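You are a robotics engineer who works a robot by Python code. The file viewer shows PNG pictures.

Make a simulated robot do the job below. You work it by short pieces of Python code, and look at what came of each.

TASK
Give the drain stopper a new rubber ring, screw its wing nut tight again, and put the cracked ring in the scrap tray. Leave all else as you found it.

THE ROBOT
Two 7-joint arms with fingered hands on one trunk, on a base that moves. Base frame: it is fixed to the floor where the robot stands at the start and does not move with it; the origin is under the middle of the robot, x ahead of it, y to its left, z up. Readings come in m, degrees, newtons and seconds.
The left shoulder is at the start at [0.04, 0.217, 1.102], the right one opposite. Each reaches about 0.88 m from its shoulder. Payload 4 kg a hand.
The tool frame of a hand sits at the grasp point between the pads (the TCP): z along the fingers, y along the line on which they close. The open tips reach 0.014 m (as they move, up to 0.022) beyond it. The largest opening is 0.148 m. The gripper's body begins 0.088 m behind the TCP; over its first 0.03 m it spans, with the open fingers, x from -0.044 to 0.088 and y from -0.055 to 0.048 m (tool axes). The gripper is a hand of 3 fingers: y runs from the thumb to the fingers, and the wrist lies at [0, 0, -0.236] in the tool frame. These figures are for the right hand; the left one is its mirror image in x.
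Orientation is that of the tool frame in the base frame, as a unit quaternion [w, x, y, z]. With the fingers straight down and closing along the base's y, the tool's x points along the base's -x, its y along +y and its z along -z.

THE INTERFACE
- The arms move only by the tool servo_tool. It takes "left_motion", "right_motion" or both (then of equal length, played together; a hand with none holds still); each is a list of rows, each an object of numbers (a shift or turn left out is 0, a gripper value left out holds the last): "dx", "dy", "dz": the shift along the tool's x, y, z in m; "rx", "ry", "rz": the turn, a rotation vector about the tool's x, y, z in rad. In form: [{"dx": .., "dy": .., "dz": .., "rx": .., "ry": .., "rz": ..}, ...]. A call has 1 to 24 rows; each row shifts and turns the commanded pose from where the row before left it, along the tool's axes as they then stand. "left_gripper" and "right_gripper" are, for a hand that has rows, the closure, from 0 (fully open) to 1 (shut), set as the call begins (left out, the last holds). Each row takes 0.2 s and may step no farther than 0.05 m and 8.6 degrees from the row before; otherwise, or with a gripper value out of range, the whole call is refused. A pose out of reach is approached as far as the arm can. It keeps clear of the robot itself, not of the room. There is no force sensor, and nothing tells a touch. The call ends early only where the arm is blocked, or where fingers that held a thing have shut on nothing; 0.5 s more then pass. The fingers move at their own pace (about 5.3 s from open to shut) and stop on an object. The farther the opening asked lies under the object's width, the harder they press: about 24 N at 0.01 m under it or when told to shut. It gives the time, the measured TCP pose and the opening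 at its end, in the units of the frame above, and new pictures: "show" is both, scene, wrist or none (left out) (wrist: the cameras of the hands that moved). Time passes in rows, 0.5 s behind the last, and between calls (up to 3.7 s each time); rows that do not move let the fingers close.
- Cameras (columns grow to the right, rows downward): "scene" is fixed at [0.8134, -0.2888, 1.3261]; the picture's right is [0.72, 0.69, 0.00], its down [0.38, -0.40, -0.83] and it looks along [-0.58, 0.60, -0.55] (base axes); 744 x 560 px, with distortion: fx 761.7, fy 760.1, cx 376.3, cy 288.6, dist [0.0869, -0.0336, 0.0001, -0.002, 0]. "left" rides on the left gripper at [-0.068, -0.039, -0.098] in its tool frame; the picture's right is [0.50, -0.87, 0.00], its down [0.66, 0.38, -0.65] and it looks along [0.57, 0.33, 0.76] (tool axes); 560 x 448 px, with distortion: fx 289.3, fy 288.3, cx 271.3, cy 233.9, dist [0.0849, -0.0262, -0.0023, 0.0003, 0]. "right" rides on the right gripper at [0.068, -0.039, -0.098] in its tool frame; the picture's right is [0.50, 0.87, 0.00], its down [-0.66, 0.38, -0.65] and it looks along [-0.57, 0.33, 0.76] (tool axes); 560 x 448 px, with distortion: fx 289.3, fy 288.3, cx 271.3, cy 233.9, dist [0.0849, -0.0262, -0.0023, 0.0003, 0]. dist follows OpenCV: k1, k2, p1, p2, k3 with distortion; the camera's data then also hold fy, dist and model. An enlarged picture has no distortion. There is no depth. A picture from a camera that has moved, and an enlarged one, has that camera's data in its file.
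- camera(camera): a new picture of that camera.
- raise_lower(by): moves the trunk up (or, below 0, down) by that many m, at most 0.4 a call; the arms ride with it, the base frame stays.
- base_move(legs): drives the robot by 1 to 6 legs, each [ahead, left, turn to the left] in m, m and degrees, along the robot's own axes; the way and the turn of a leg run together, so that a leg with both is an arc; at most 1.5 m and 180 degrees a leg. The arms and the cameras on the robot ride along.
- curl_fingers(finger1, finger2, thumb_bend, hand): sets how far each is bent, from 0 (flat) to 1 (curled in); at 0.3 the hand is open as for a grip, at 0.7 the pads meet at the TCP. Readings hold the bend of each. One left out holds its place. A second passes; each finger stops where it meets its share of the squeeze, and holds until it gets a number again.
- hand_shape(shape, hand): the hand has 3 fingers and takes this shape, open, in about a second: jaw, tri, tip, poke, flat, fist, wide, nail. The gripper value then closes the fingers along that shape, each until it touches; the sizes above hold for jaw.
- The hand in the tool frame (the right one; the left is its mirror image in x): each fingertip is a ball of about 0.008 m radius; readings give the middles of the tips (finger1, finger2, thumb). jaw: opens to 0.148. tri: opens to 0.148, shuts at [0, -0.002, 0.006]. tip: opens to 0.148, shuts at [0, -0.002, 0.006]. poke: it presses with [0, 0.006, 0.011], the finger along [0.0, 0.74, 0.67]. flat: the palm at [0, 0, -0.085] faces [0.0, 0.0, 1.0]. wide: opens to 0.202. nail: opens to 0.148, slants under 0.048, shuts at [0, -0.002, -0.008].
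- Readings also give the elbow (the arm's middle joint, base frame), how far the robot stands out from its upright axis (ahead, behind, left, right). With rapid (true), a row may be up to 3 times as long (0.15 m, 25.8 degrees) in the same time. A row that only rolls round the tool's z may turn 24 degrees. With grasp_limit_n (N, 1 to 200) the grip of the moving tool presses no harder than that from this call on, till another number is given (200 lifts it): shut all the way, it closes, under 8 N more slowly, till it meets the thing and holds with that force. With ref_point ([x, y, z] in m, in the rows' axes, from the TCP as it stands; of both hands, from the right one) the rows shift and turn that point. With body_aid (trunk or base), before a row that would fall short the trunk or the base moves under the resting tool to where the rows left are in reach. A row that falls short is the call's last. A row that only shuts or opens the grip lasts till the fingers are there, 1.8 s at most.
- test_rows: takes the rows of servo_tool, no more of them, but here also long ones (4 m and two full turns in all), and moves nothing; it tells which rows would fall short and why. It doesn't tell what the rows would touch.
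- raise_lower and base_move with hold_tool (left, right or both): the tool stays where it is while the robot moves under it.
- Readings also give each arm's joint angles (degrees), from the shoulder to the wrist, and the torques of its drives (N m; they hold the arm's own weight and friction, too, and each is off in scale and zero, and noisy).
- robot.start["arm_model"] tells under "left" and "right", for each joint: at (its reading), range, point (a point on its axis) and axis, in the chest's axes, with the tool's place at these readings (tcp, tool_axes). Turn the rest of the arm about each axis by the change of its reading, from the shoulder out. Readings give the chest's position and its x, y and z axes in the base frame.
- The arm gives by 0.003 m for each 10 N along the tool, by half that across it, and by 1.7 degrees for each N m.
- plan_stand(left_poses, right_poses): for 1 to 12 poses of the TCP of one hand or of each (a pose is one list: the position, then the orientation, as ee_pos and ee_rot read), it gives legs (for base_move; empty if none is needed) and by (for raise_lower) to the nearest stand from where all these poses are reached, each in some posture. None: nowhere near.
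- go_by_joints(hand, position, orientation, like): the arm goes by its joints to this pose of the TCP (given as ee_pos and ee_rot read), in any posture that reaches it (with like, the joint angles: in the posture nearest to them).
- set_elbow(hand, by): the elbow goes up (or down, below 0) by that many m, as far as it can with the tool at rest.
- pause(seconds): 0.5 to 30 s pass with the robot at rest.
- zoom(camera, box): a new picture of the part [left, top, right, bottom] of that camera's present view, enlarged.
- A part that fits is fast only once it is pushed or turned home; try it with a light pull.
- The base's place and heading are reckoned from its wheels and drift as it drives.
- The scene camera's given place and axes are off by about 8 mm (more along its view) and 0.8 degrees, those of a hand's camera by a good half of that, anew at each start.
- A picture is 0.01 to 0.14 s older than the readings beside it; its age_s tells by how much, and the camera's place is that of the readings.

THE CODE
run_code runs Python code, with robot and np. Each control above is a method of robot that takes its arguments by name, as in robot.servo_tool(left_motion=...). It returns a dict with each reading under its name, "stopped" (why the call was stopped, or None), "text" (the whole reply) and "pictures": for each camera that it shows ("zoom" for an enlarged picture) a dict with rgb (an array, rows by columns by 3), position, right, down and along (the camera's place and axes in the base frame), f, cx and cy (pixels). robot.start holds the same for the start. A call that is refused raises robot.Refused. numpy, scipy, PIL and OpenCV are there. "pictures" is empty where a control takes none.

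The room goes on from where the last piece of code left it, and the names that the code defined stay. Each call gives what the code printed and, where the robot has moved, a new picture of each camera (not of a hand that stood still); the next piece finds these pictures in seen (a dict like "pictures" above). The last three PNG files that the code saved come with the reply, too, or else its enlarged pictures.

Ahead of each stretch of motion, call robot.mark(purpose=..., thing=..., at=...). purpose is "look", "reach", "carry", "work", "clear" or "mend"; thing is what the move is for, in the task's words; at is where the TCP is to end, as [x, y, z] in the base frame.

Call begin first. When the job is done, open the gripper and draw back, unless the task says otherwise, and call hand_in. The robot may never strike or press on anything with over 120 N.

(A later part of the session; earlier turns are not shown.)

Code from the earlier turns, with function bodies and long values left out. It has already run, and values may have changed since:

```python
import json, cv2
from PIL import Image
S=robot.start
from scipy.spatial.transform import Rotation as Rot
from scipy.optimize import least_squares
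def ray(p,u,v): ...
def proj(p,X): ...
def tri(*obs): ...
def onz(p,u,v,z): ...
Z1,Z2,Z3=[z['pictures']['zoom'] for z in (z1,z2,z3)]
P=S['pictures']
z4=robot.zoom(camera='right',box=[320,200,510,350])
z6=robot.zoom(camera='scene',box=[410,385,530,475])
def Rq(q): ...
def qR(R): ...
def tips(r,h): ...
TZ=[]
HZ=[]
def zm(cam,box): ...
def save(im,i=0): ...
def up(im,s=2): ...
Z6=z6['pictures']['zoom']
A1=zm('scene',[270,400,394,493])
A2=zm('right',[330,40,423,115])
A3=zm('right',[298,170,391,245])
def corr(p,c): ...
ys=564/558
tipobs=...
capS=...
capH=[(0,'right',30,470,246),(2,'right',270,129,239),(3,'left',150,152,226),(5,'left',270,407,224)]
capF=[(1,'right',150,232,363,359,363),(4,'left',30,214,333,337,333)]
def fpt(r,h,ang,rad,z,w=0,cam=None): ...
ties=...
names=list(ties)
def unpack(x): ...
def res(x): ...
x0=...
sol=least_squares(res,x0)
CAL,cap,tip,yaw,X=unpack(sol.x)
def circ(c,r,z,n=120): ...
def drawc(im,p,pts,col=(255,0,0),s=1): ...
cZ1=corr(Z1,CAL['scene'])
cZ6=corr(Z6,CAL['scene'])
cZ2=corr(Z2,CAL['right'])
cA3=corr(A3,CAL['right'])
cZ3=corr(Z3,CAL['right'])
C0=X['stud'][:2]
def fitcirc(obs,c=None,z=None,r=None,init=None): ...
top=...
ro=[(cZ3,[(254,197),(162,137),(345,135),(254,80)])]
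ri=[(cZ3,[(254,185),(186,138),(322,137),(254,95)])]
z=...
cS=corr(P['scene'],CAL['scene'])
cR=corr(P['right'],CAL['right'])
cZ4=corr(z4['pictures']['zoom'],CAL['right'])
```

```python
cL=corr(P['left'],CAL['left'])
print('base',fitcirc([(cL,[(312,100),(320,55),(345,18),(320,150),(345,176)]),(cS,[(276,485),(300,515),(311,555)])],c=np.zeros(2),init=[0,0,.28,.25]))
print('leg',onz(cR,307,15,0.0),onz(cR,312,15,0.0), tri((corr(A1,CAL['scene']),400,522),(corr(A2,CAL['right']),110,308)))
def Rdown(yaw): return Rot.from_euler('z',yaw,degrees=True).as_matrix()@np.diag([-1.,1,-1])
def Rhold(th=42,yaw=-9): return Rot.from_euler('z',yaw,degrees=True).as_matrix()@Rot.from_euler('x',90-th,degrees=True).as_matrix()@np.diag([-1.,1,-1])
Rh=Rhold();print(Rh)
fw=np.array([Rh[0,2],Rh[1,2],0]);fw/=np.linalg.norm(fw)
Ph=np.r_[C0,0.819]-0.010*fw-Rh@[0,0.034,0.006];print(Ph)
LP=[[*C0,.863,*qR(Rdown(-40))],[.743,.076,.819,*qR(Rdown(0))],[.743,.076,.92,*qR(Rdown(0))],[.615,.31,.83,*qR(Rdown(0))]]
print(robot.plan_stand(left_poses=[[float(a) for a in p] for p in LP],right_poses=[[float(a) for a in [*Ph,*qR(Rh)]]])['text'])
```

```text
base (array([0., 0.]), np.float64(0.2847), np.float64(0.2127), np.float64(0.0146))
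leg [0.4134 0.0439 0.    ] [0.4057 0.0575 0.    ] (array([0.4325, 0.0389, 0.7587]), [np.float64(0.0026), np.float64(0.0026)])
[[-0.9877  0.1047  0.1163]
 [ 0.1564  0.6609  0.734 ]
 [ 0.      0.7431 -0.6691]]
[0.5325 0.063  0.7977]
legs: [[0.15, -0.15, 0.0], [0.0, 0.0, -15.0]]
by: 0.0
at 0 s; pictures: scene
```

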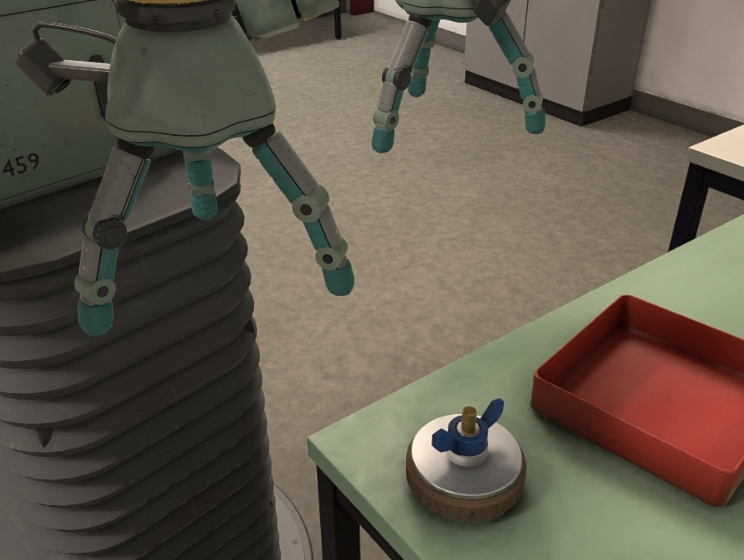

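```python
A4=zm('scene',[295,440,455,560]); save(np.clip(255*(A4['rgb']/255.)**0.5,0,255).astype(np.uint8),0)
AM=S['arm_model']
def fk(h,q,full=False):
    m=AM[h];R=np.eye(3);t=np.zeros(3);pts=[];axs=[]
    for i in range(7):
        a=np.array(m['axis'][i]);a/=np.linalg.norm(a);p=np.array(m['point'][i])
        pts.append(R@p+t);axs.append(R@a)
        Ri=Rot.from_rotvec(a*np.radians(q[i]-m['at'][i])).as_matrix();ti=p-Ri@p
        t=R@ti+t;R=R@Ri
    TA=np.array(m['tool_axes']).T
    if full: return R@m['tcp']+t,R@TA,np.array(pts),np.array(axs)
    return R@m['tcp']+t,R@TA
def ik(h,p,R,q0,base,w=2e-4):
    Rb=Rot.from_euler('z',base[2],degrees=True).as_matrix();pc=Rb.T@(np.array(p)-[base[0],base[1],0])-[0.0057,0.001,1.1024+(base[3] if len(base)>3 else 0)];Rc=Rb.T@R
    lo,hi=np.array(AM[h]['range']).T;lo=lo.copy();hi=hi.copy();lo[6]=-900;hi[6]=900
    def f(q):
        a,b=fk(h,q);return np.r_[a-pc,0.2*Rot.from_matrix(b@Rc.T).as_rotvec(),w*np.radians(q-q0)*10]
    s=least_squares(f,np.clip(q0,lo+1e-3,hi-1e-3),bounds=(lo,hi));return s.x,np.linalg.norm(s.fun[:6]),Rb@(fk(h,s.x,True)[2][3]+[0.0057,0.001,1.1024])+[base[0],base[1],0]
Rh=Rhold(45);Ph=np.r_[C0,0.819]-0.010*fw-Rh@[0,0.034,0.006]
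for base in [(.15,-.15,-15),(.12,-.10,-10),(.13,-.12,0)]:
    print(base)
    q=np.array(S['left_joint angles'])
    for n,p,yw in [('nut',[*C0,.863],-40),('nutdown',[.46,.17,.815],-40),('ring',[.743,.076,.819],0),('ringup',[.743,.076,.92],0),('tray',[.6,.3,.83],0)]:
        q,e,el=ik('left',p,Rdown(yw),q,base);print(n,q.round(0),round(e,4),el)
    q,e,el=ik('right',Ph,Rh,np.array(S['right_joint angles']),base);print('hold',q.round(0),round(e,4),el)
    q,e,el=ik('right',Ph-.1*fw,Rh,q,base);print('back',q.round(0),round(e,4),el)
```

```text
(0.15, -0.15, -15)
nut [  94.   78.  -96.  138. -125.  107.  -89.] 0.0 [0.4382 0.3604 1.1088]
nutdown [  88.   98. -103.  144. -129.   97.  -98.] 0.0112 [0.3218 0.4071 1.0978]
ring [  86.   56.  -94.   90. -123.  100.  -72.] 0.0 [0.5404 0.2657 1.0874]
ringup [  99.   56.  -95.   90. -122.  113.  -78.] 0.0 [0.5386 0.2658 1.1393]
tray [  94.   94. -101.  107. -123.  101.  -93.] 0.0 [0.342  0.4022 1.0983]
hold [  51.   -9.  -76.   96. -148.   77.  156.] 0.0 [ 0.4298 -0.3598  0.8877]
back [  51.    6.  -74.  111. -144.   79.  155.] 0.0 [ 0.4112 -0.455   0.8796]
(0.12, -0.1, -10)
nut [  91.   60.  -92.  129. -125.  107.  -85.] 0.0 [0.4558 0.3666 1.1062]
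nutdown [  84.   77.  -97.  143. -132.  100.  -84.] 0.0 [0.3674 0.4308 1.0889]
ring [  85.   39.  -90.   75. -125.  104.  -76.] 0.0001 [0.531  0.2567 1.0767]
ringup [  96.   39.  -92.   75. -123.  114.  -81.] 0.0 [0.5304 0.2565 1.1374]
tray [  89.   79.  -96.  104. -123.  100.  -85.] 0.0 [0.3581 0.4358 1.0988]
hold [  52.    2.  -71.  101. -144.   77.  153.] 0.0 [ 0.4171 -0.3556  0.8877]
back [  50.   17.  -68.  113. -139.   77.  150.] 0.0 [ 0.3882 -0.4487  0.8855]
(0.13, -0.12, 0)
nut [  91.   50.  -92.  123. -124.  107.  -91.] 0.0 [0.429  0.3568 1.1066]
nutdown [  84.   67.  -96.  137. -131.  101.  -91.] 0.0 [0.3412 0.4206 1.0848]
ring [  85.   26.  -90.   66. -126.  104.  -83.] 0.0001 [0.5109 0.2304 1.0746]
ringup [  96.   26.  -92.   66. -123.  114.  -88.] 0.0 [0.5105 0.23   1.1381]
tray [  87.   66.  -93.   97. -123.  102.  -90.] 0.0 [0.3479 0.4173 1.0933]
hold [  50.    9.  -69.  108. -152.   80.  161.] 0.0001 [ 0.4574 -0.3627  0.8761]
back [  47.   24.  -65.  122. -147.   79.  159.] 0.0 [ 0.4311 -0.4592  0.876 ]
at 0 s; pictures: z0.png
```

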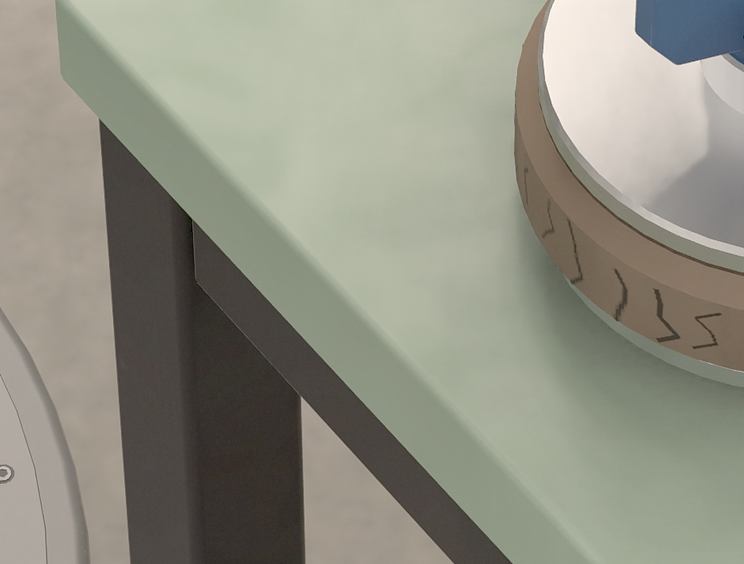

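```python
ap,_=tri((corr(A4,CAL['scene']),196,283),(corr(A2,CAL['right']),108,308));print(ap,_)
e1=np.array([np.cos(yaw),np.sin(yaw),0]);e2=np.array([-np.sin(yaw),np.cos(yaw),0])
print('apron recess',(ap-X['cornerT'])@e2,'stopper from edge',(np.r_[C0,.8]-X['cornerT'])@e2,(np.r_[C0,.8]-X['cornerT'])@e1)
for th in(40,43,46):
    Rh=Rhold(th);Ph=np.r_[C0,0.819]-0.012*fw-Rh@[0,0.034,0.006]
    for n,p in dict(thumb=[0,-.082,.006],tj=[0,-.0787,-.0167],palm_up=[0,.048,-.088],cam=[.068,-.039,-.098],f=[.071,.041,.006],wrist=[0,0,-.236]).items():
        W=Ph+Rh@p;print(th,n,'edge %.3f axis %.3f z %.3f'%((W-X['cornerT'])@e2,(W-np.r_[C0,0])@e2,W[2]))
save(up(zm('scene',[0,0,400,340])['rgb'],1.6),0)
```

```text
[0.4337 0.0411 0.7422] [np.float64(0.0004), np.float64(0.0004)]
apron recess 0.007307547451923707 stopper from edge 0.08129488505739113 0.1306259897491843
40 thumb edge -0.005 axis -0.087 z 0.730
40 tj edge -0.021 axis -0.102 z 0.747
40 palm_up edge 0.006 axis -0.075 z 0.890
40 cam edge -0.057 axis -0.138 z 0.830
40 f edge 0.074 axis -0.007 z 0.824
40 wrist edge -0.138 axis -0.219 z 0.949
43 thumb edge -0.010 axis -0.091 z 0.734
43 tj edge -0.024 axis -0.105 z 0.752
43 palm_up edge 0.010 axis -0.071 z 0.893
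43 cam edge -0.056 axis -0.138 z 0.837
43 f edge 0.074 axis -0.007 z 0.824
43 wrist edge -0.131 axis -0.212 z 0.959
46 thumb edge -0.014 axis -0.095 z 0.738
46 tj edge -0.028 axis -0.109 z 0.757
46 palm_up edge 0.014 axis -0.067 z 0.896
46 cam edge -0.055 axis -0.137 z 0.843
46 f edge 0.075 axis -0.007 z 0.824
46 wrist edge -0.123 axis -0.205 z 0.969
at 0 s; pictures: z0.png
```

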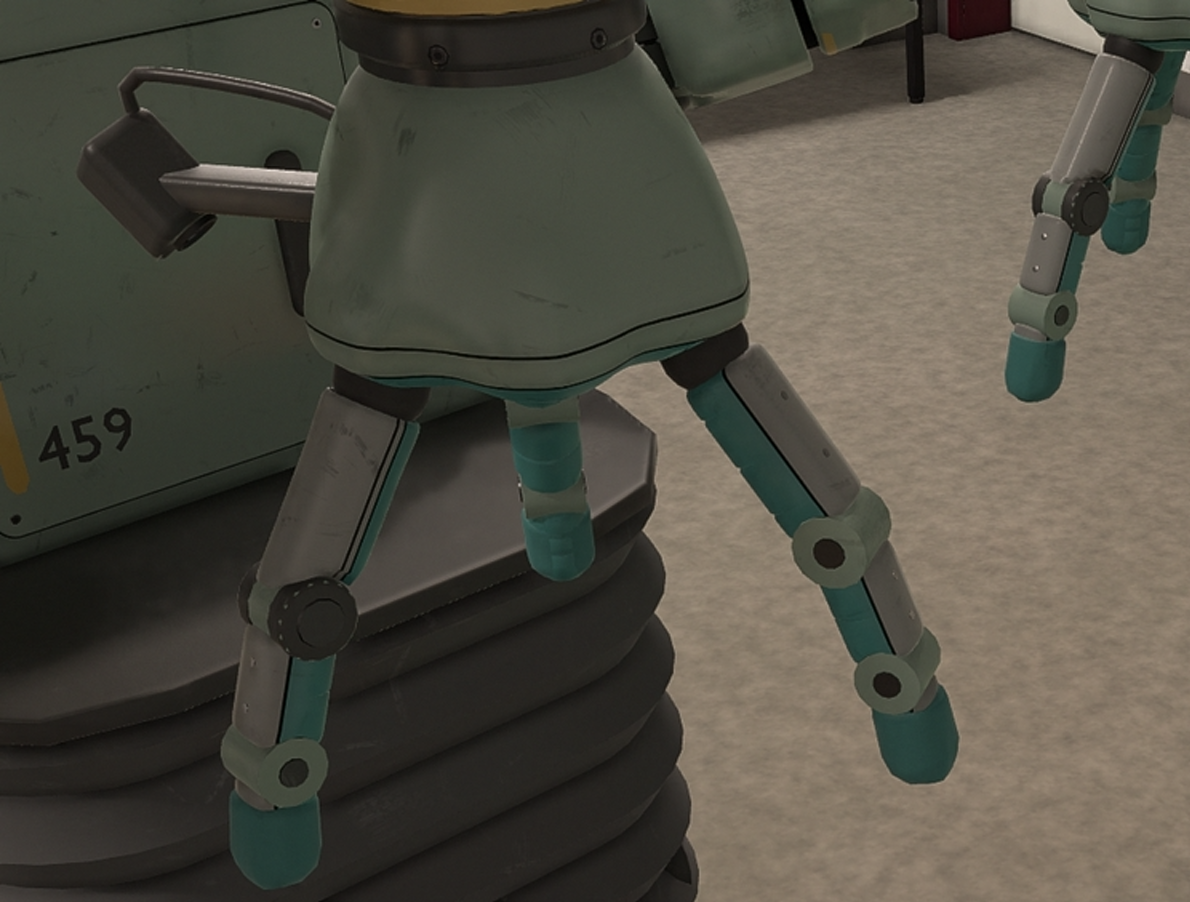

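```python
robot.mark(purpose='reach',thing='drain stopper',at=[0.535,0.069,1.064])
r=robot.base_move(legs=[[0.1233,-0.0896,-10]])
print(r['text'])
```

```text
time_s: 1.9
left_ee_pos: [0.5401, 0.0688, 1.0628]
left_ee_rot: [-0.003, 0.088, 0.996, 0.0]
left_grip_width: 0.148
left_shape: jaw
left_bend: [0.3, 0.3, 0.3]
left_fingertips: [[-0.071, 0.0415, 0.0063], [0.0705, 0.041, 0.0065], [-0.0004, -0.0818, 0.0061]]
left_joint angles: [114.4, 50.7, -81.7, 117.0, -113.2, 134.8, -68.9]
left_joint torques: [13.38, -3.07, 5.98, -1.29, 0.11, 0.06, 0.06]
left_elbow: [0.4667, 0.3249, 1.2113]
right_ee_pos: [0.5499, -0.243, 1.0652]
right_ee_rot: [-0.003, 0.089, 0.996, 0.001]
right_grip_width: 0.148
right_shape: jaw
right_bend: [0.3, 0.3, 0.3]
right_fingertips: [[0.071, 0.0406, 0.0061], [-0.0711, 0.0416, 0.0052], [0.0005, -0.0817, 0.0062]]
right_joint angles: [111.6, 21.7, -82.7, 96.9, -113.3, 127.8, 123.5]
right_joint torques: [19.3, -0.84, 7.9, -2.06, 0.15, 0.17, 0.19]
right_elbow: [0.4204, -0.4849, 1.2355]
trunk travel left (down, up): [-0.272, 0.234]
robot x, y, heading: [0.1161, -0.0993, -10.0]
stands out: [0.532, 0.276, 0.548, 0.387]
chest position: [0.1233, -0.1017, 1.1022]
chest axes: [[0.9847, -0.1744, -0.0056], [0.1744, 0.9847, -0.0001], [0.0055, -0.0009, 1.0]]
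at 2 s; pictures: scene, right, left
```

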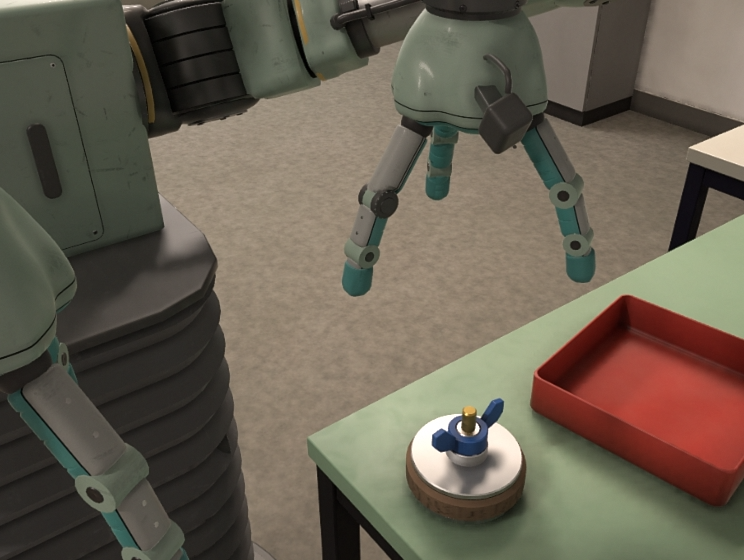

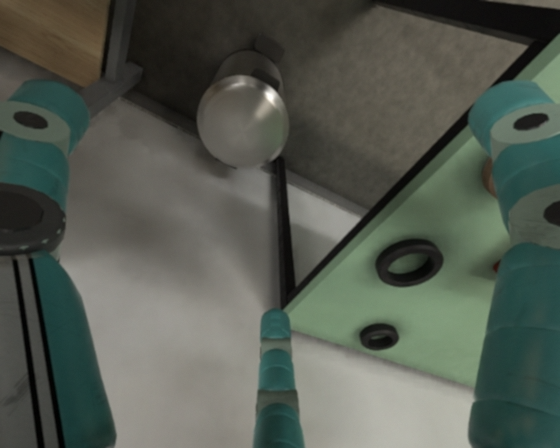

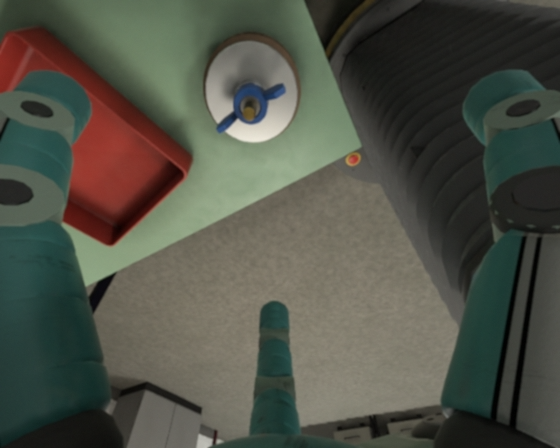

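```python
r1=r
B1=zm('left',[195,45,315,141]);B2=zm('scene',[330,170,610,310]);B3=zm('right',[340,230,480,360])
im=up(B1['rgb']);c=corr(B1,CAL['left'])
for rr,z in[(.005,.885),(.0165,.865),(.047,.8375)]: drawc(im,c,circ(C0,rr,z),s=2)
save(im,0)
im=up(B2['rgb']);c=corr(B2,CAL['scene']);print(B2['position'],B2['right'])
for a in(150,270):
    u=proj(c,fpt(r,'left',a,*cap,cam=c))[0];print(u*2);cv2.circle(im,(int(u[0]*2),int(u[1]*2)),3,(255,0,0),-1)
save(im,1)
im=up(B3['rgb']);c=corr(B3,CAL['right'])
for rr,z in[(.0467,.826),(.0354,.826)]: drawc(im,c,circ([.7434,.0758],rr,z),s=2)
save(im,2)
```

```text
[ 0.8134 -0.2888  1.3261] [0.7218 0.6922 0.    ]
[1310.4423  599.2452]
[216.0007 660.4831]
at 2 s; pictures: z0.png, z1.png, z2.png
```

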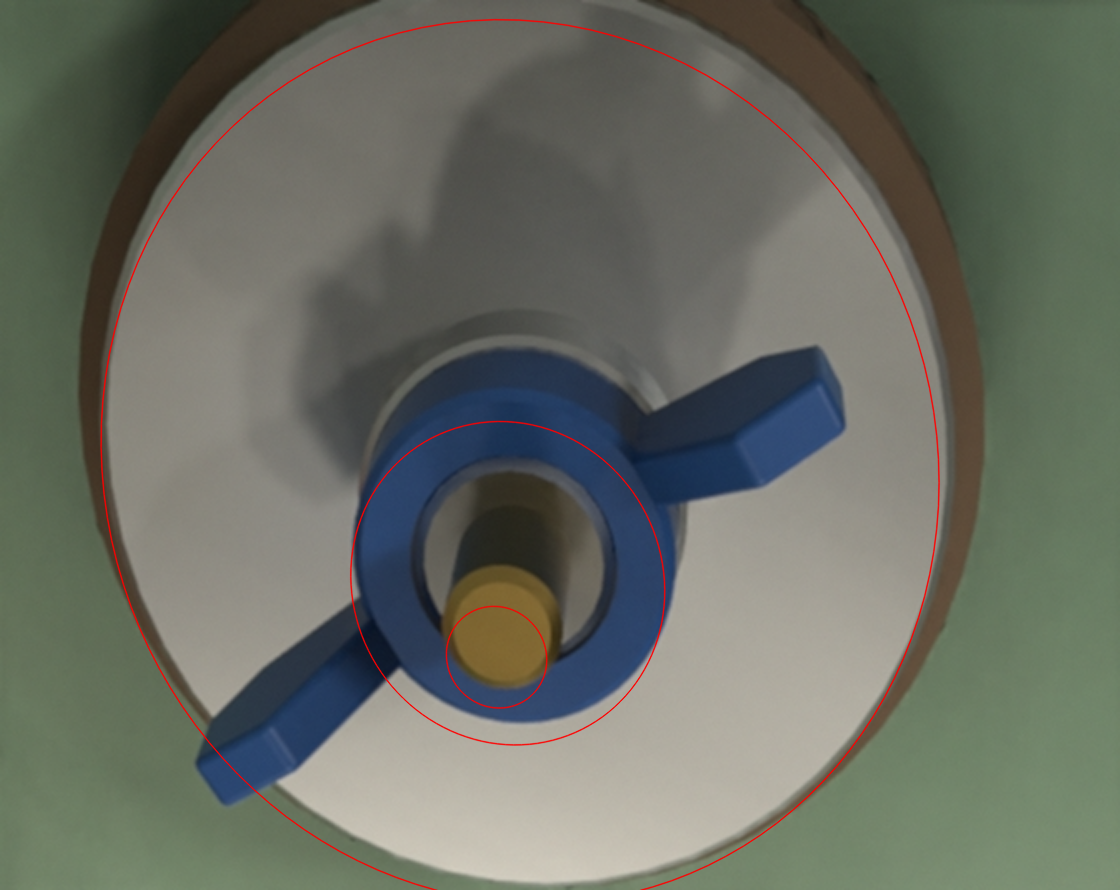

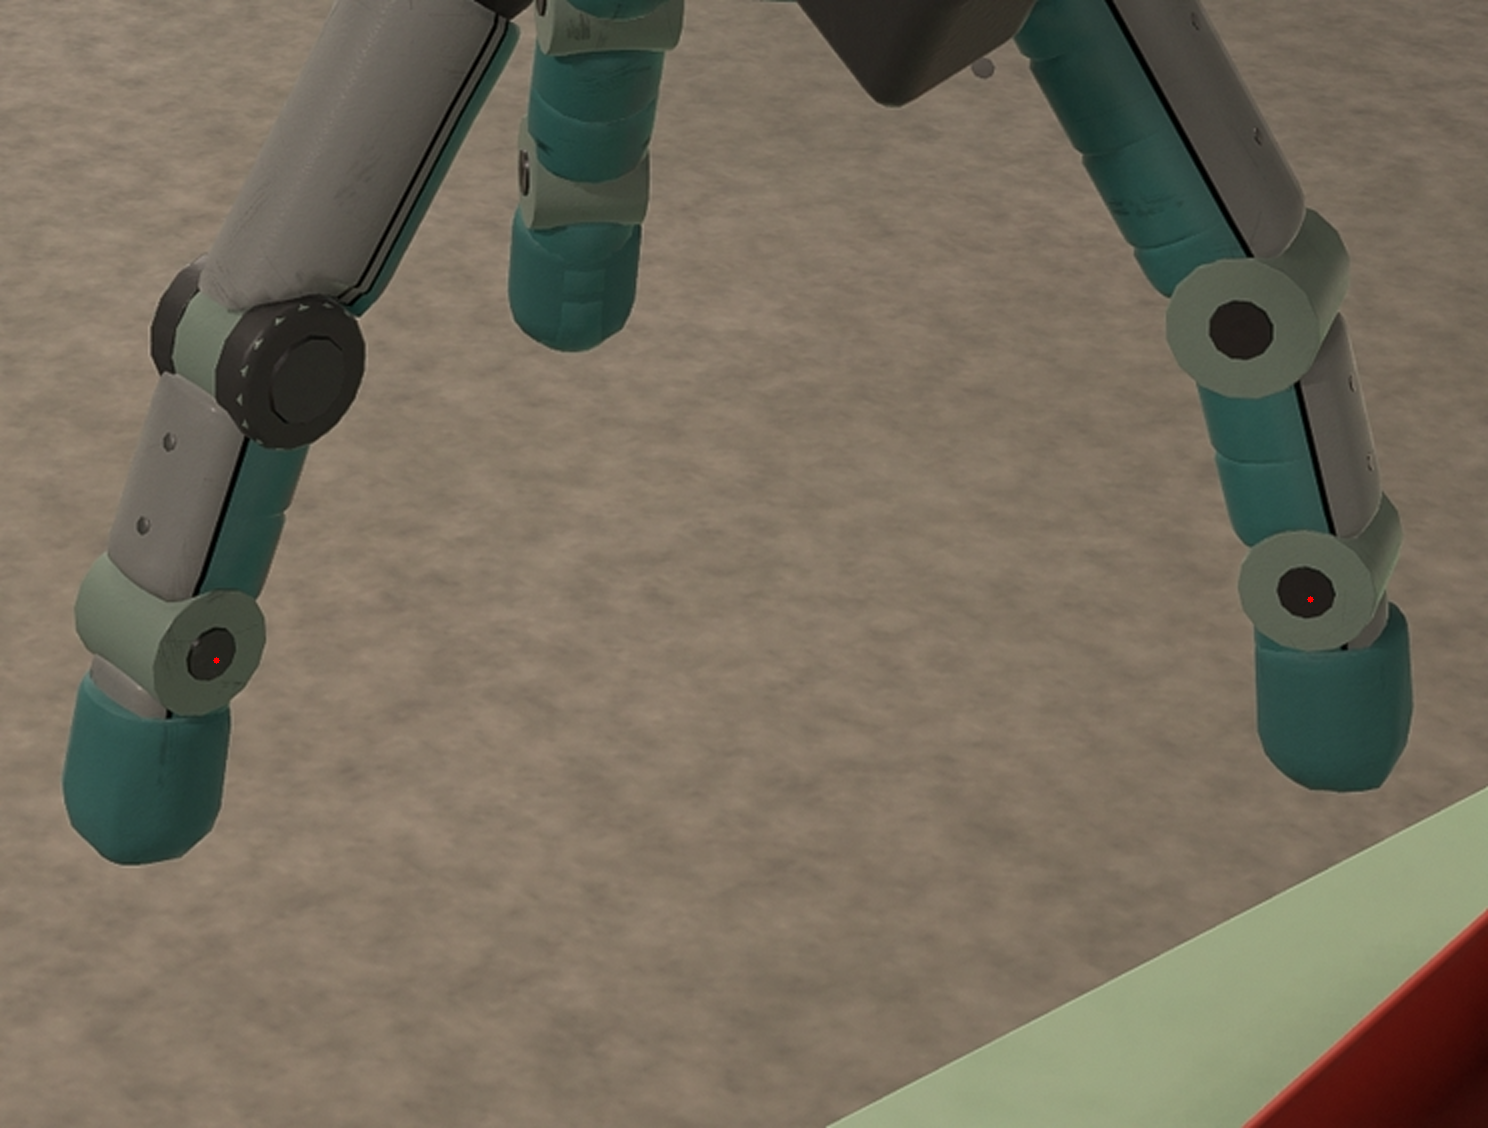

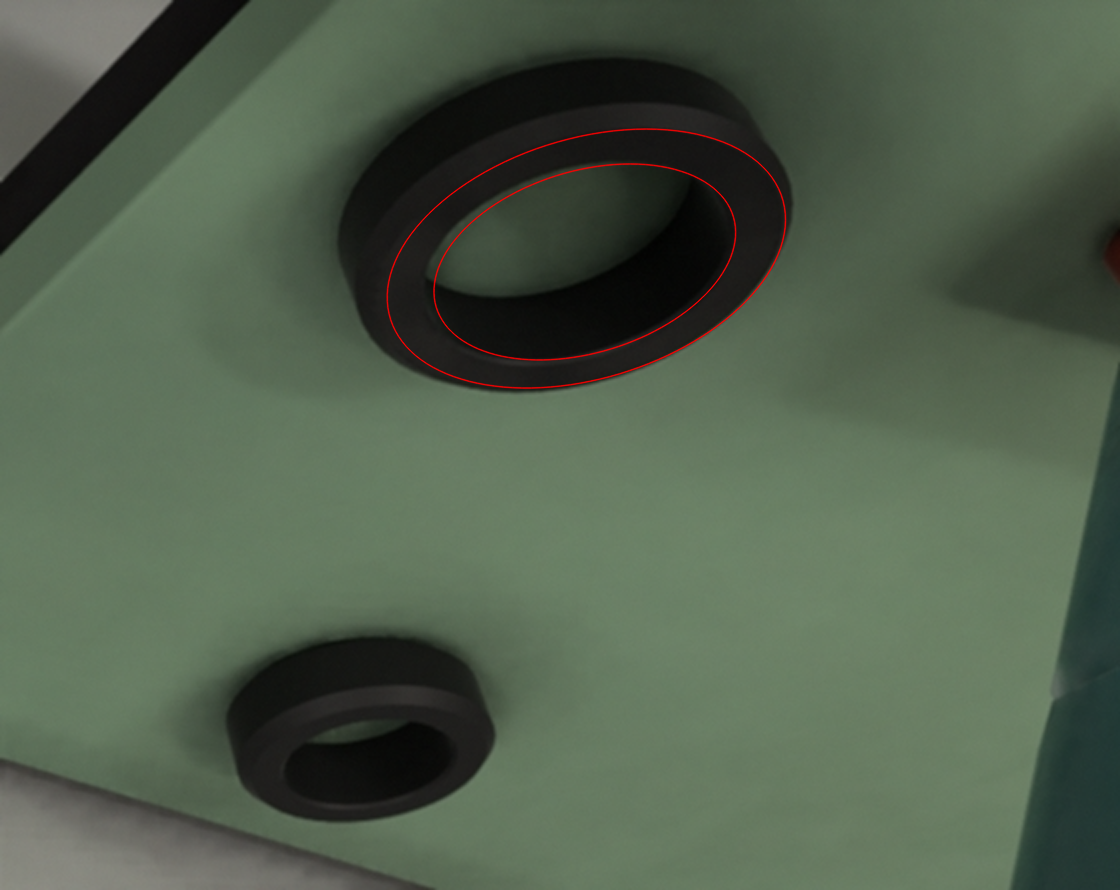

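```python
from scipy.spatial.transform import Slerp
CMD={h:[np.array(r[h+'_ee_pos']),Rq(r[h+'_ee_rot'])] for h in('left','right')}
def torows(h,poses):
    p,R=CMD[h];rows=[]
    for p2,R2 in poses:
        d=R.T@(p2-p);w=Rot.from_matrix(R.T@R2).as_rotvec()
        rows.append(dict(zip(['dx','dy','dz','rx','ry','rz'],[float(round(a,6)) for a in np.r_[d,w]])));p,R=p2,R2
    return rows
def ease(n,a=0.3):
    t=(np.arange(n)+.5)/n;v=np.minimum(1,np.minimum(t,1-t)/a+0.15);return np.cumsum(v)/v.sum()
def path(h,pts,R2=None,n=10,rad=0.04,rot=(0,1),a=0.3,start=None):
    p,R=CMD[h] if start is None else start;R2=R if R2 is None else R2
    W=[p]+[np.array(q,float) for q in pts];D=[W[0]]
    for i in range(1,len(W)-1):
        u=W[i-1]-W[i];v=W[i+1]-W[i];lu,lv=np.linalg.norm(u),np.linalg.norm(v)
        A=W[i]+u/lu*min(rad,lu/2);B=W[i]+v/lv*min(rad,lv/2)
        D+=[(1-t)**2*A+2*t*(1-t)*W[i]+t*t*B for t in np.linspace(0,1,15)]
    D=np.array(D+[W[-1]]);L=np.r_[0,np.cumsum(np.linalg.norm(np.diff(D,axis=0),axis=1)+1e-9)];L/=L[-1]
    w=Rot.from_matrix(R.T@R2).as_rotvec()
    return [(np.array([np.interp(s,L,D[:,k]) for k in range(3)]),R@Rot.from_rotvec(w*np.clip((s-rot[0])/(rot[1]-rot[0]),0,1)).as_matrix()) for s in ease(n,a)]
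def still(h,n): return [tuple(CMD[h])]*n
def yawof(R): return np.degrees(np.arctan2(-R[0,1],R[1,1]))
def rep(r,hs=('left','right')):
    print('t',r['time_s'],'stopped',r['stopped'])
    for h in hs:
        R=Rq(r[h+'_ee_rot'])
        print(h,np.array(r[h+'_ee_pos']),'err mm',((np.array(r[h+'_ee_pos'])-CMD[h][0])*1e3).round(1),'rot err',np.degrees(Rot.from_matrix(R@CMD[h][1].T).as_rotvec()).round(2),'yaw %.1f'%yawof(R),'w',r[h+'_grip_width'],'bend',r[h+'_bend'])
        print('   q',r[h+'_joint angles'],'tau',r[h+'_joint torques']);print('   tips',r[h+'_fingertips'])
LOG=[]
def go(left=None,right=None,test=False,quiet=False,**kw):
    global r
    a=dict(kw)
    for h,ps in(('left',left),('right',right)):
        if ps is not None:a[h+'_motion']=torows(h,ps)
    if test: print(robot.test_rows(**a)['text']);return
    r=robot.servo_tool(**a)
    for h,ps in(('left',left),('right',right)):
        if ps is not None:CMD[h]=[ps[-1][0].copy(),ps[-1][1].copy()]
    LOG.append((r,{h:[c.copy() for c in CMD[h]] for h in CMD}))
    if not quiet: rep(r,[h for h,ps in(('left',left),('right',right)) if ps is not None])
    if r['stopped']: print(r['text']); raise RuntimeError('stopped')
    return r
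C1=C0+[0.0015,0.0]
Rh=Rhold(43,-9);Ph=np.r_[C1,0.820]-0.012*fw-Rh@[0,0.034,0.006]
pr=path('right',[Ph-0.045*fw+[0,0,.012]],Rh,16)
pl=path('left',[[*C1,.925]],Rdown(-100),16,a=.2)
go(left=pl,right=pr,test=True)
go(right=pr+[(Ph,Rh)],test=True)
go(left=pl+[(np.r_[C1,.863],Rdown(-100+k*50)) for k in range(8)],test=True)
print(max(np.degrees(np.linalg.norm([w['rx'],w['ry'],w['rz']])) for w in torows('left',pl)))
```

```text
every row is in reach
left fingertips at the last pose, as now bent (base frame): [[0.566, 0.022, 0.921], [0.59, 0.162, 0.921], [0.457, 0.114, 0.92]]
right fingertips at the last pose, as now bent (base frame): [[0.46, 0.06, 0.838], [0.6, 0.038, 0.839], [0.517, -0.034, 0.749]]
every row is in reach
right fingertips at the last pose, as now bent (base frame): [[0.467, 0.104, 0.826], [0.607, 0.082, 0.827], [0.524, 0.01, 0.737]]
every row is in reach
left fingertips at the last pose, as now bent (base frame): [[0.552, 0.018, 0.859], [0.601, 0.152, 0.859], [0.461, 0.127, 0.858]]
6.556243178828759
at 2 s; pictures: scene
```

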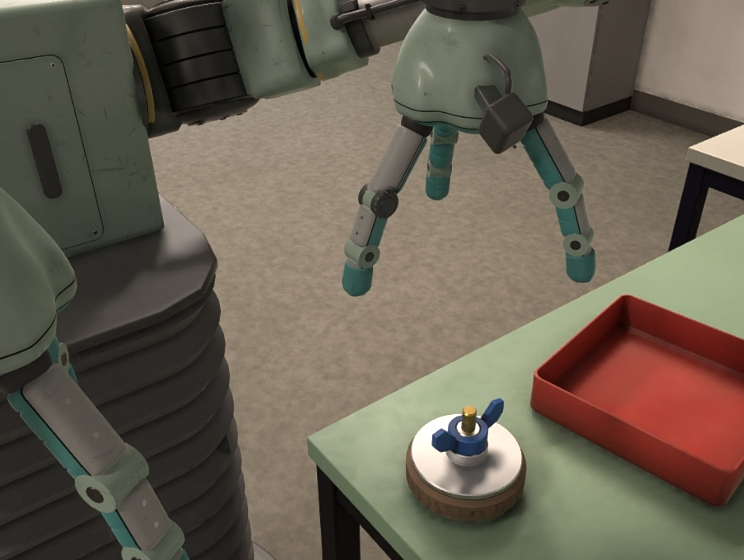

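```python
robot.mark(purpose='reach',thing='wing nut and drain stopper',at=[float(C1[0]),float(C1[1]),0.863])
pl=path('left',[[*C1,.905]],Rdown(-100),16,a=.2)
go(left=pl,right=pr,left_gripper=0.6)
print(r['chest position'])
```

```text
t 6.5 stopped None
left [0.5386 0.0993 0.9092] err mm [-1.2 -0.4  4.2] rot err [-0.35 -0.29 -0.14] yaw -100.1 w 0.0594 bend [0.54, 0.54, 0.54]
   q [102.6, 59.9, -96.2, 129.1, -117.5, 108.5, -146.1] tau [12.14, -3.06, 5.94, -0.14, 0.06, -0.01, -0.02]
   tips [[-0.0323, 0.0185, 0.0054], [0.0318, 0.0174, 0.0051], [0.0, -0.0384, 0.0059]]
right [0.5255 0.0172 0.8138] err mm [-1.1  1.   2.6] rot err [-0.04  0.08 -0.1 ] yaw -9.2 w 0.148 bend [0.3, 0.3, 0.3]
   q [53.7, 9.7, -70.7, 108.9, -139.9, 75.0, 154.7] tau [16.65, -2.89, 7.3, 3.16, 0.18, -0.29, 0.14]
   tips [[0.071, 0.0406, 0.0061], [-0.0711, 0.0416, 0.0052], [0.0005, -0.0817, 0.0062]]
[0.1229, -0.0985, 1.1018]
at 7 s; pictures: scene, right, left
```

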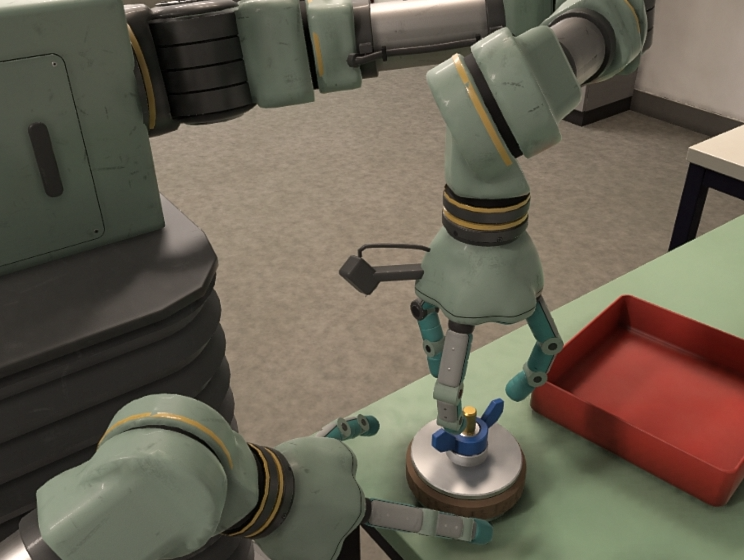

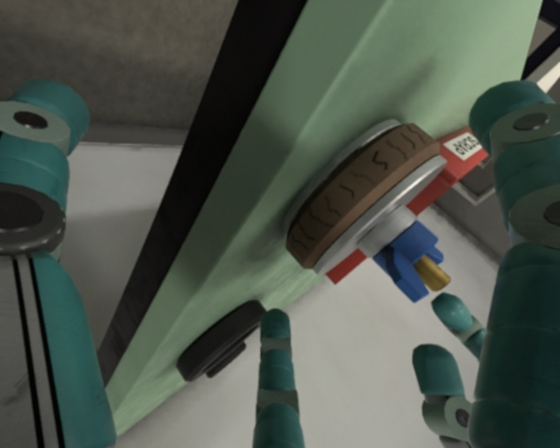

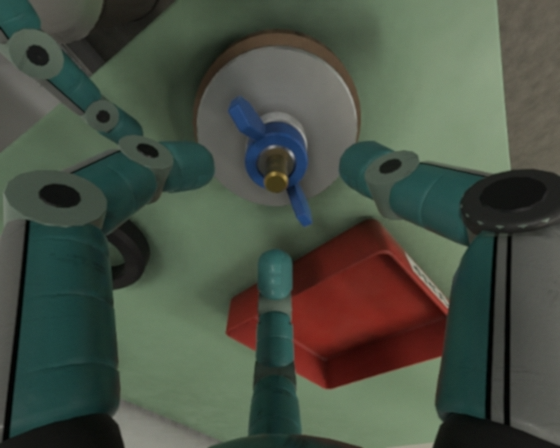

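```python
rr_=robot.camera(camera='left');print(rr_.keys());print(rr_['text'][:600])
MOUNT={}
for h in('left','right'):
    Rt=Rq(S[h+'_ee_rot']);p=P[h];MOUNT[h]=(Rt.T@(p['position']-S[h+'_ee_pos']),Rt.T@np.c_[p['right'],p['down'],p['along']])
def toolfrom(h,p):
    Rc=np.c_[p['right'],p['down'],p['along']];R=Rc@MOUNT[h][1].T;U,_,Vt=np.linalg.svd(R);R=U@Vt
    return p['position']-R@MOUNT[h][0],R
print(toolfrom('left',B1)[0],r1['left_ee_pos'])
for h in('left','right'): print(h,toolfrom(h,seen[h])[0],CMD[h][0])
def look(cam,Xc,size):
    p=corr(robot.camera(camera=cam)['pictures'][cam],CAL[cam]);Xc=np.array(Xc,float);u,v=proj(p,Xc)[0]
    H,W=p['rgb'].shape[:2];w=max(size*p['f']/((Xc-p['position'])@p['along']),W/6)/2;w=min(w,W/2);hh=w*H/W
    u=np.clip(u,w,W-w);v=np.clip(v,hh,H-hh)
    z=zm(cam,[u-w,v-hh,u+w,v+hh]);z['cam']=cam;return z
def cc(z): return corr(z,CAL[z['cam']])
def show(z,circs=(),i=0,s=2,g=0.8):
    im=up((255*(z['rgb']/255.)**g).astype(np.uint8),s)
    for c,rr,zz in circs: drawc(im,cc(z),circ(c,rr,zz),s=s)
    if i is not None: save(im,i)
    return im
def model(c): return [(c,rr,z) for rr,z in[(.005,.885),(.0165,.865),(.047,.8375),(.052,.827),(.052,.811),(.047,.8),(.0177,.8377),(.017,.8484)]]
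D1=look('left',[*C1,.85],.15);D2=look('right',[*C1,.84],.16);D3=look('scene',[*C1,.89],.17)
for i,z in enumerate([D1,D2,D3]): show(z,model(C1) if i<2 else [],i)
```

```text
dict_keys(['stopped', 'text', 'taken', 'pictures'])
taken
[0.5411 0.0664 1.0634] [0.5401, 0.0688, 1.0628]
left [0.5341 0.1005 0.9082] [0.5398 0.0997 0.905 ]
right [0.5253 0.0184 0.8133] [0.5266 0.0162 0.8112]
at 7 s; pictures: z0.png, z1.png, z2.png
```

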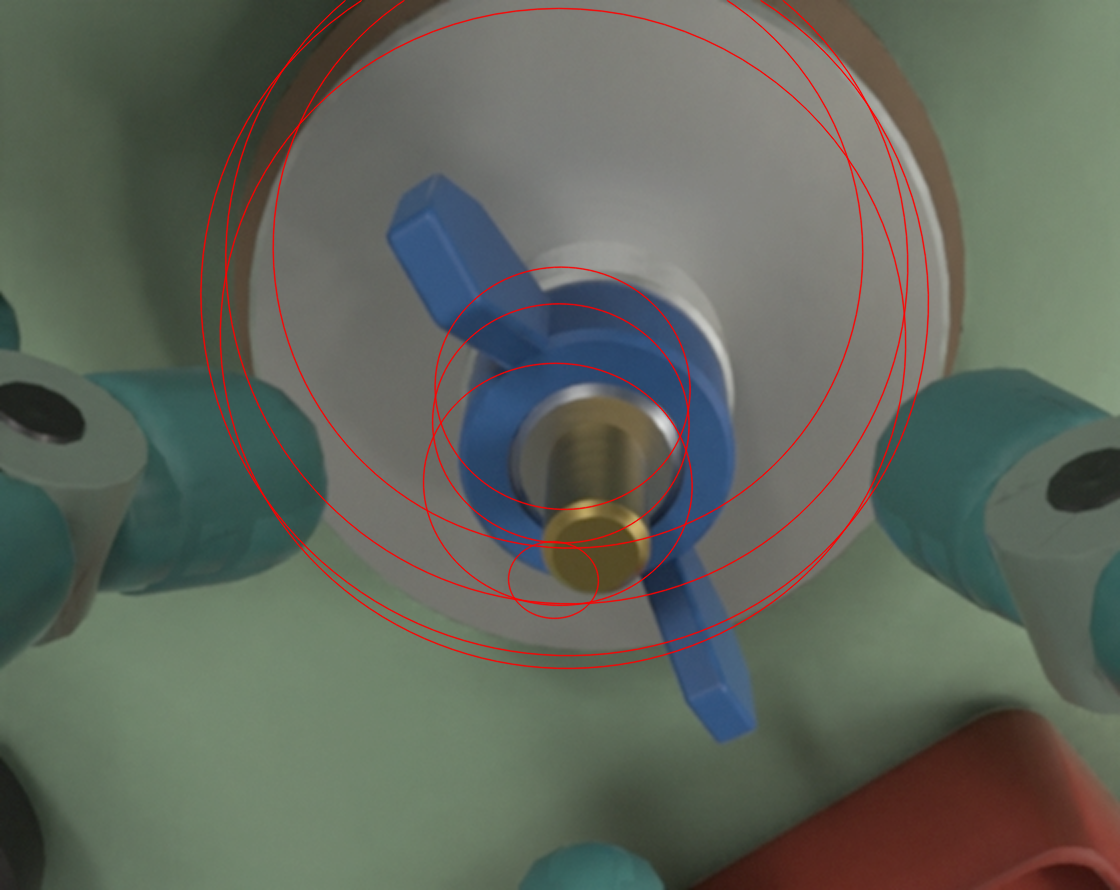

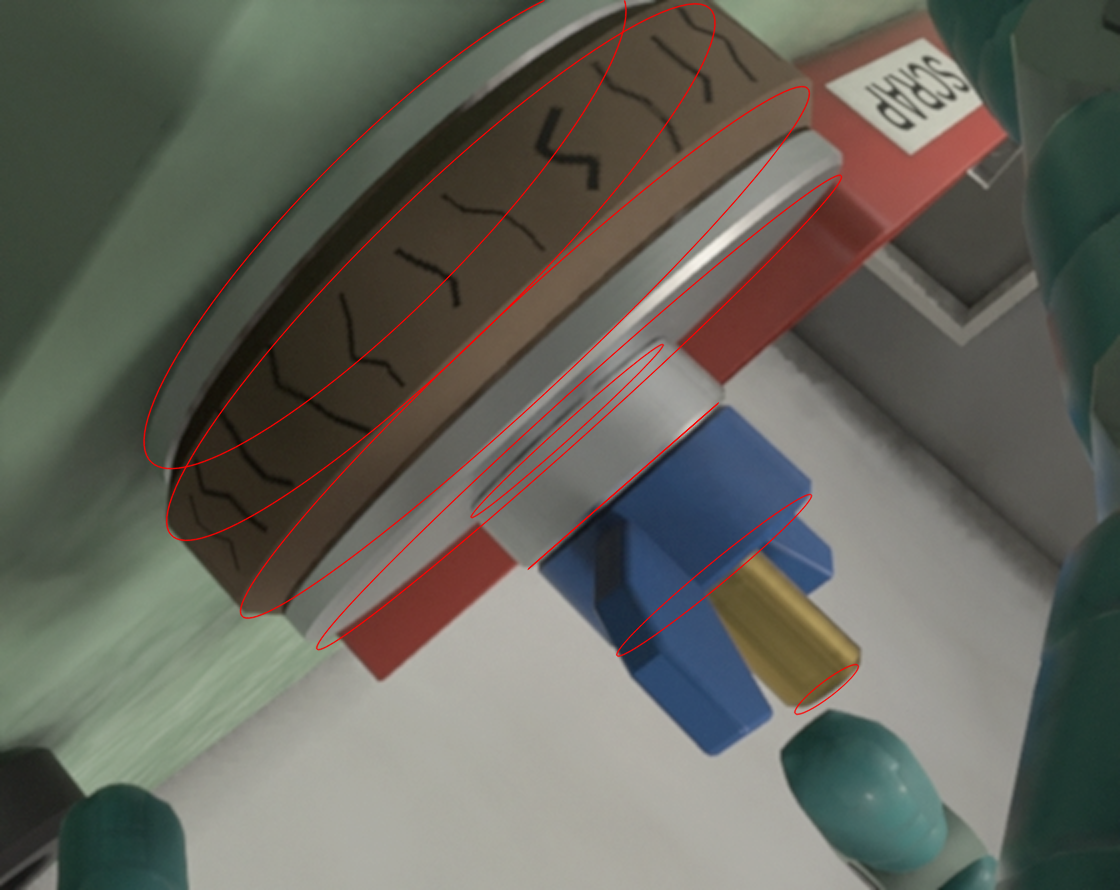

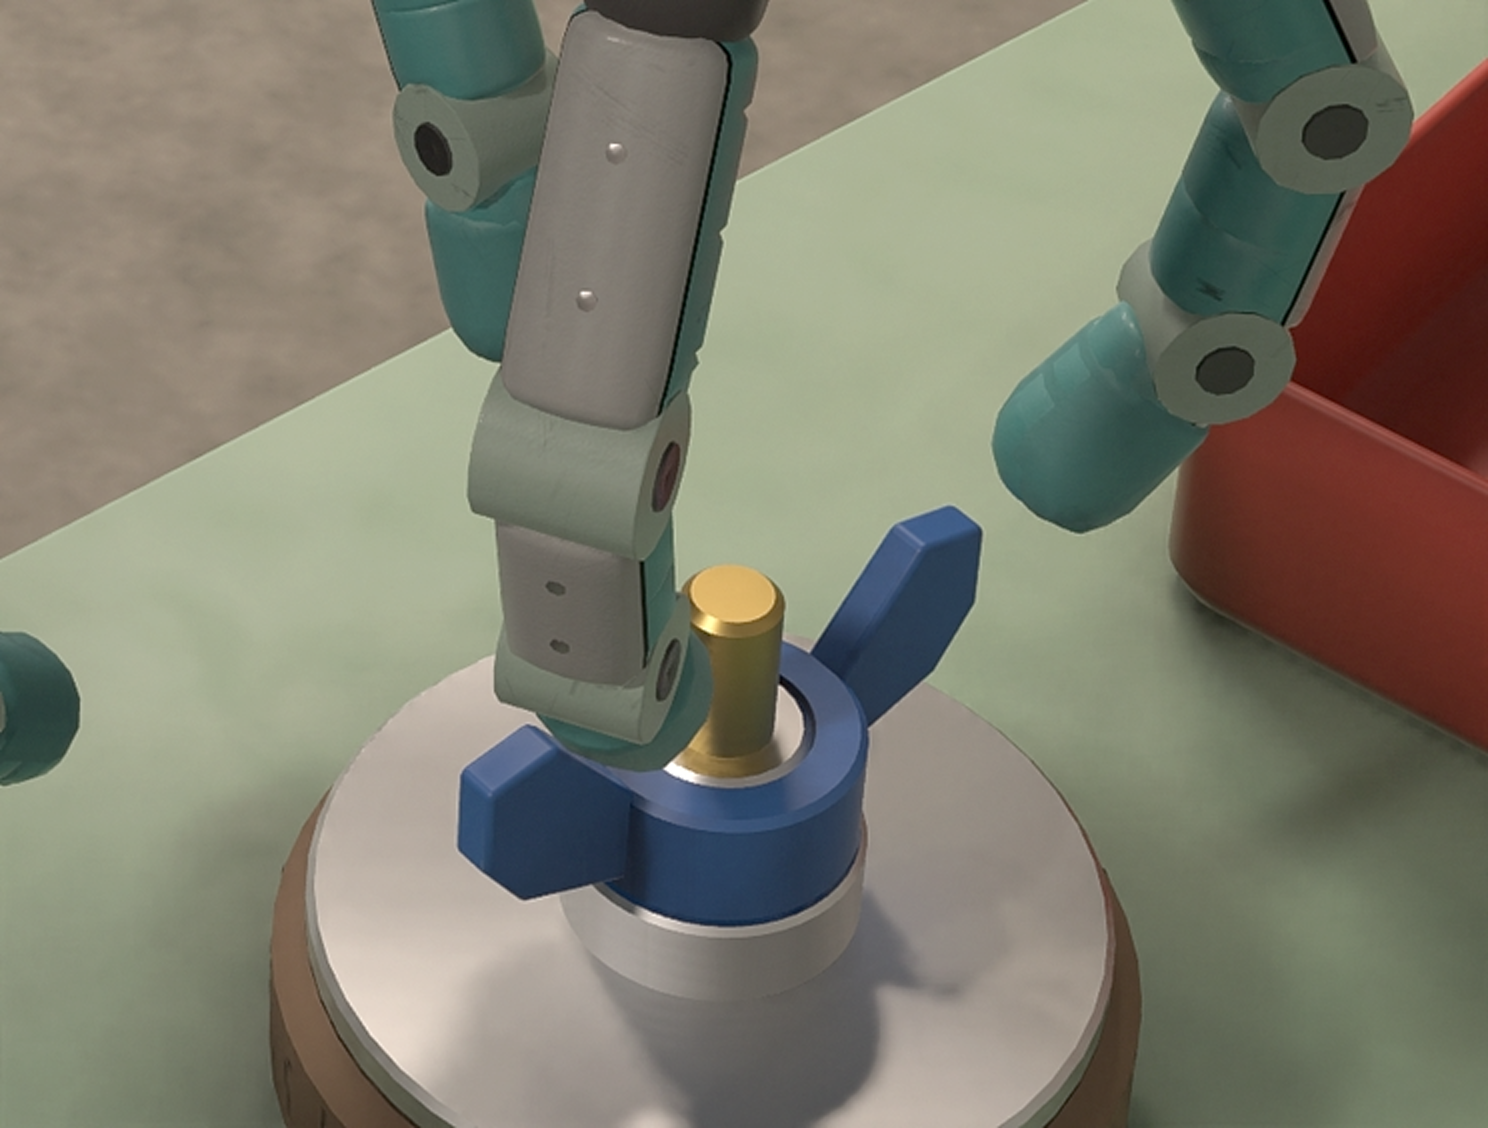

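```python
def attach(z,p,R):
    q=dict(z);m=MOUNT[z['cam']];q['position']=p+R@m[0];q['right'],q['down'],q['along']=(R@m[1]).T;return q
def cc(z):
    if z['cam']=='scene': return corr(z,CAL['scene'])
    if 'tool' not in z: z['tool']=(np.array(r[z['cam']+'_ee_pos']),Rq(r[z['cam']+'_ee_rot']))
    return corr(attach(z,*z['tool']),CAL[z['cam']])
c1,c2,c3=cc(D1),cc(D2),cc(D3)
H=lambda L:[((u+.5)/2-.5,(v+.5)/2-.5) for u,v in L]
print('stud L',onz(c1,*H([(596,553)])[0],.8845))
print('nut top L',fitcirc([(c1,H([(468,460),(726,450),(600,338),(560,568),(690,545)]))],z=.865))
print('plate L',fitcirc([(c1,H([(250,320),(943,300),(600,653),(400,585),(800,578),(850,100)]))],z=.8375),fitcirc([(c1,H([(250,320),(949,300),(600,654),(400,586),(800,579)]))],r=.0478))
print('stud tri',tri((c1,*H([(596,553)])[0]),(c2,*H([(828,685)])[0]),(c3,*H([(733,594)])[0])))
print('stud tri LR',tri((c1,*H([(596,553)])[0]),(c2,*H([(828,685)])[0])))
a=onz(c1,*H([(410,225)])[0],.879);b=onz(c1,*H([(737,733)])[0],.879);print(a,b,(a+b)/2,np.degrees(np.arctan2(*(b-a)[[1,0]])))
T=tips(r,'left');print(proj(c1,T)*2,proj(c2,T)*2,proj(c3,T)*2)
print('axis in L',proj(c1,np.array(r['left_ee_pos'])+np.array([[0,0,-.006],[0,0,-.024],[0,0,-.044]]))*2)
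```

```text
stud L [0.5388 0.0995 0.8845]
nut top L (array([0.5381, 0.0993]), np.float64(0.0158), 0.865, np.float64(0.0004))
plate L (array([0.5387, 0.0992]), np.float64(0.0466), 0.8375, np.float64(0.0008)) (array([0.5384, 0.0994]), 0.0478, np.float64(0.8358), np.float64(0.0011))
stud tri (array([0.539 , 0.099 , 0.8854]), [np.float64(0.0005), np.float64(0.0007), np.float64(0.0003)])
stud tri LR (array([0.539 , 0.0989, 0.8852]), [np.float64(0.0006), np.float64(0.0006)])
[0.5314 0.0622 0.879 ] [0.544  0.1344 0.879 ] [0.5377 0.0983 0.879 ] 80.12460281811998
[[239.5479 481.0637]
 [599.7123 904.8132]
 [968.0765 473.8642]] [[ 795.4306  988.845 ]
 [ 861.7797  763.8211]
 [1247.2547  608.5665]] [[ 630.2558  680.9286]
 [1056.2558  442.1163]
 [ 522.87    300.3144]]
axis in L [[596.0628 648.2309]
 [595.6716 553.438 ]
 [595.3164 467.3869]]
at 7 s; pictures: none, as the robot has not moved
```

```python
C1=np.array([0.5388,0.0993])
CMD['left']=[np.array([.5388,.0994,.908]),Rot.from_rotvec(np.radians([-.25,-.15,-.05])).as_matrix()@CMD['left'][1]]
CMD['right'][0]=np.array([.5258,.017,.813])
Ph=np.r_[C1,0.820]-0.011*fw-Rh@[0,0.034,0.006]
go(left=path('left',[[*C1,.864]],Rdown(-100),7),right=path('right',[Ph],Rh,7))
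robot.mark(purpose='reach',thing='drain stopper',at=[float(a) for a in Ph])
r=robot.curl_fingers(finger1=0.46,finger2=0.46,hand='right');rep(r)
```

```text
t 8.3 stopped None
left [0.5379 0.0995 0.8625] err mm [-0.9  0.2 -1.5] rot err [0.09 0.07 0.02] yaw -100.0 w 0.0594 bend [0.54, 0.54, 0.54]
   q [96.5, 59.6, -98.5, 129.6, -122.0, 103.6, -142.8] tau [11.6, -2.17, 5.84, 0.88, -0.03, -0.08, 0.07]
   tips [[-0.0323, 0.0185, 0.0054], [0.0318, 0.0174, 0.0051], [0.0, -0.0384, 0.0059]]
right [0.5318 0.0627 0.7988] err mm [-1.   1.5 -0.4] rot err [-0.04  0.08 -0.1 ] yaw -9.2 w 0.148 bend [0.3, 0.3, 0.3]
   q [52.6, 3.1, -72.2, 101.7, -142.4, 73.5, 154.3] tau [15.98, -4.99, 6.9, 3.25, 0.02, -0.41, 0.22]
   tips [[0.071, 0.0406, 0.0061], [-0.0711, 0.0416, 0.0052], [0.0005, -0.0817, 0.0062]]
t 9.7 stopped None
left [0.5378 0.0996 0.8625] err mm [-1.   0.3 -1.5] rot err [ 0.07 -0.09  0.02] yaw -100.0 w 0.0594 bend [0.54, 0.54, 0.54]
   q [96.5, 59.7, -98.5, 129.7, -121.9, 103.6, -142.8] tau [12.01, -2.06, 5.98, 0.67, 0.04, 0.02, 0.05]
   tips [[-0.0323, 0.0185, 0.0054], [0.0318, 0.0174, 0.0051], [0.0, -0.0384, 0.0059]]
right [0.5327 0.0639 0.7978] err mm [-0.1  2.7 -1.4] rot err [-0.04  0.08 -0.1 ] yaw -9.2 w 0.1117 bend [0.39, 0.39, 0.31]
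   q [52.6, 3.0, -72.2, 101.5, -142.4, 73.4, 154.3] tau [16.21, -4.18, 6.49, 3.39, 0.22, -0.04, 0.19]
   tips [[0.0564, 0.0318, 0.0078], [-0.0564, 0.032, 0.0065], [0.0005, -0.0817, 0.0062]]
at 10 s; pictures: scene, right, left
```

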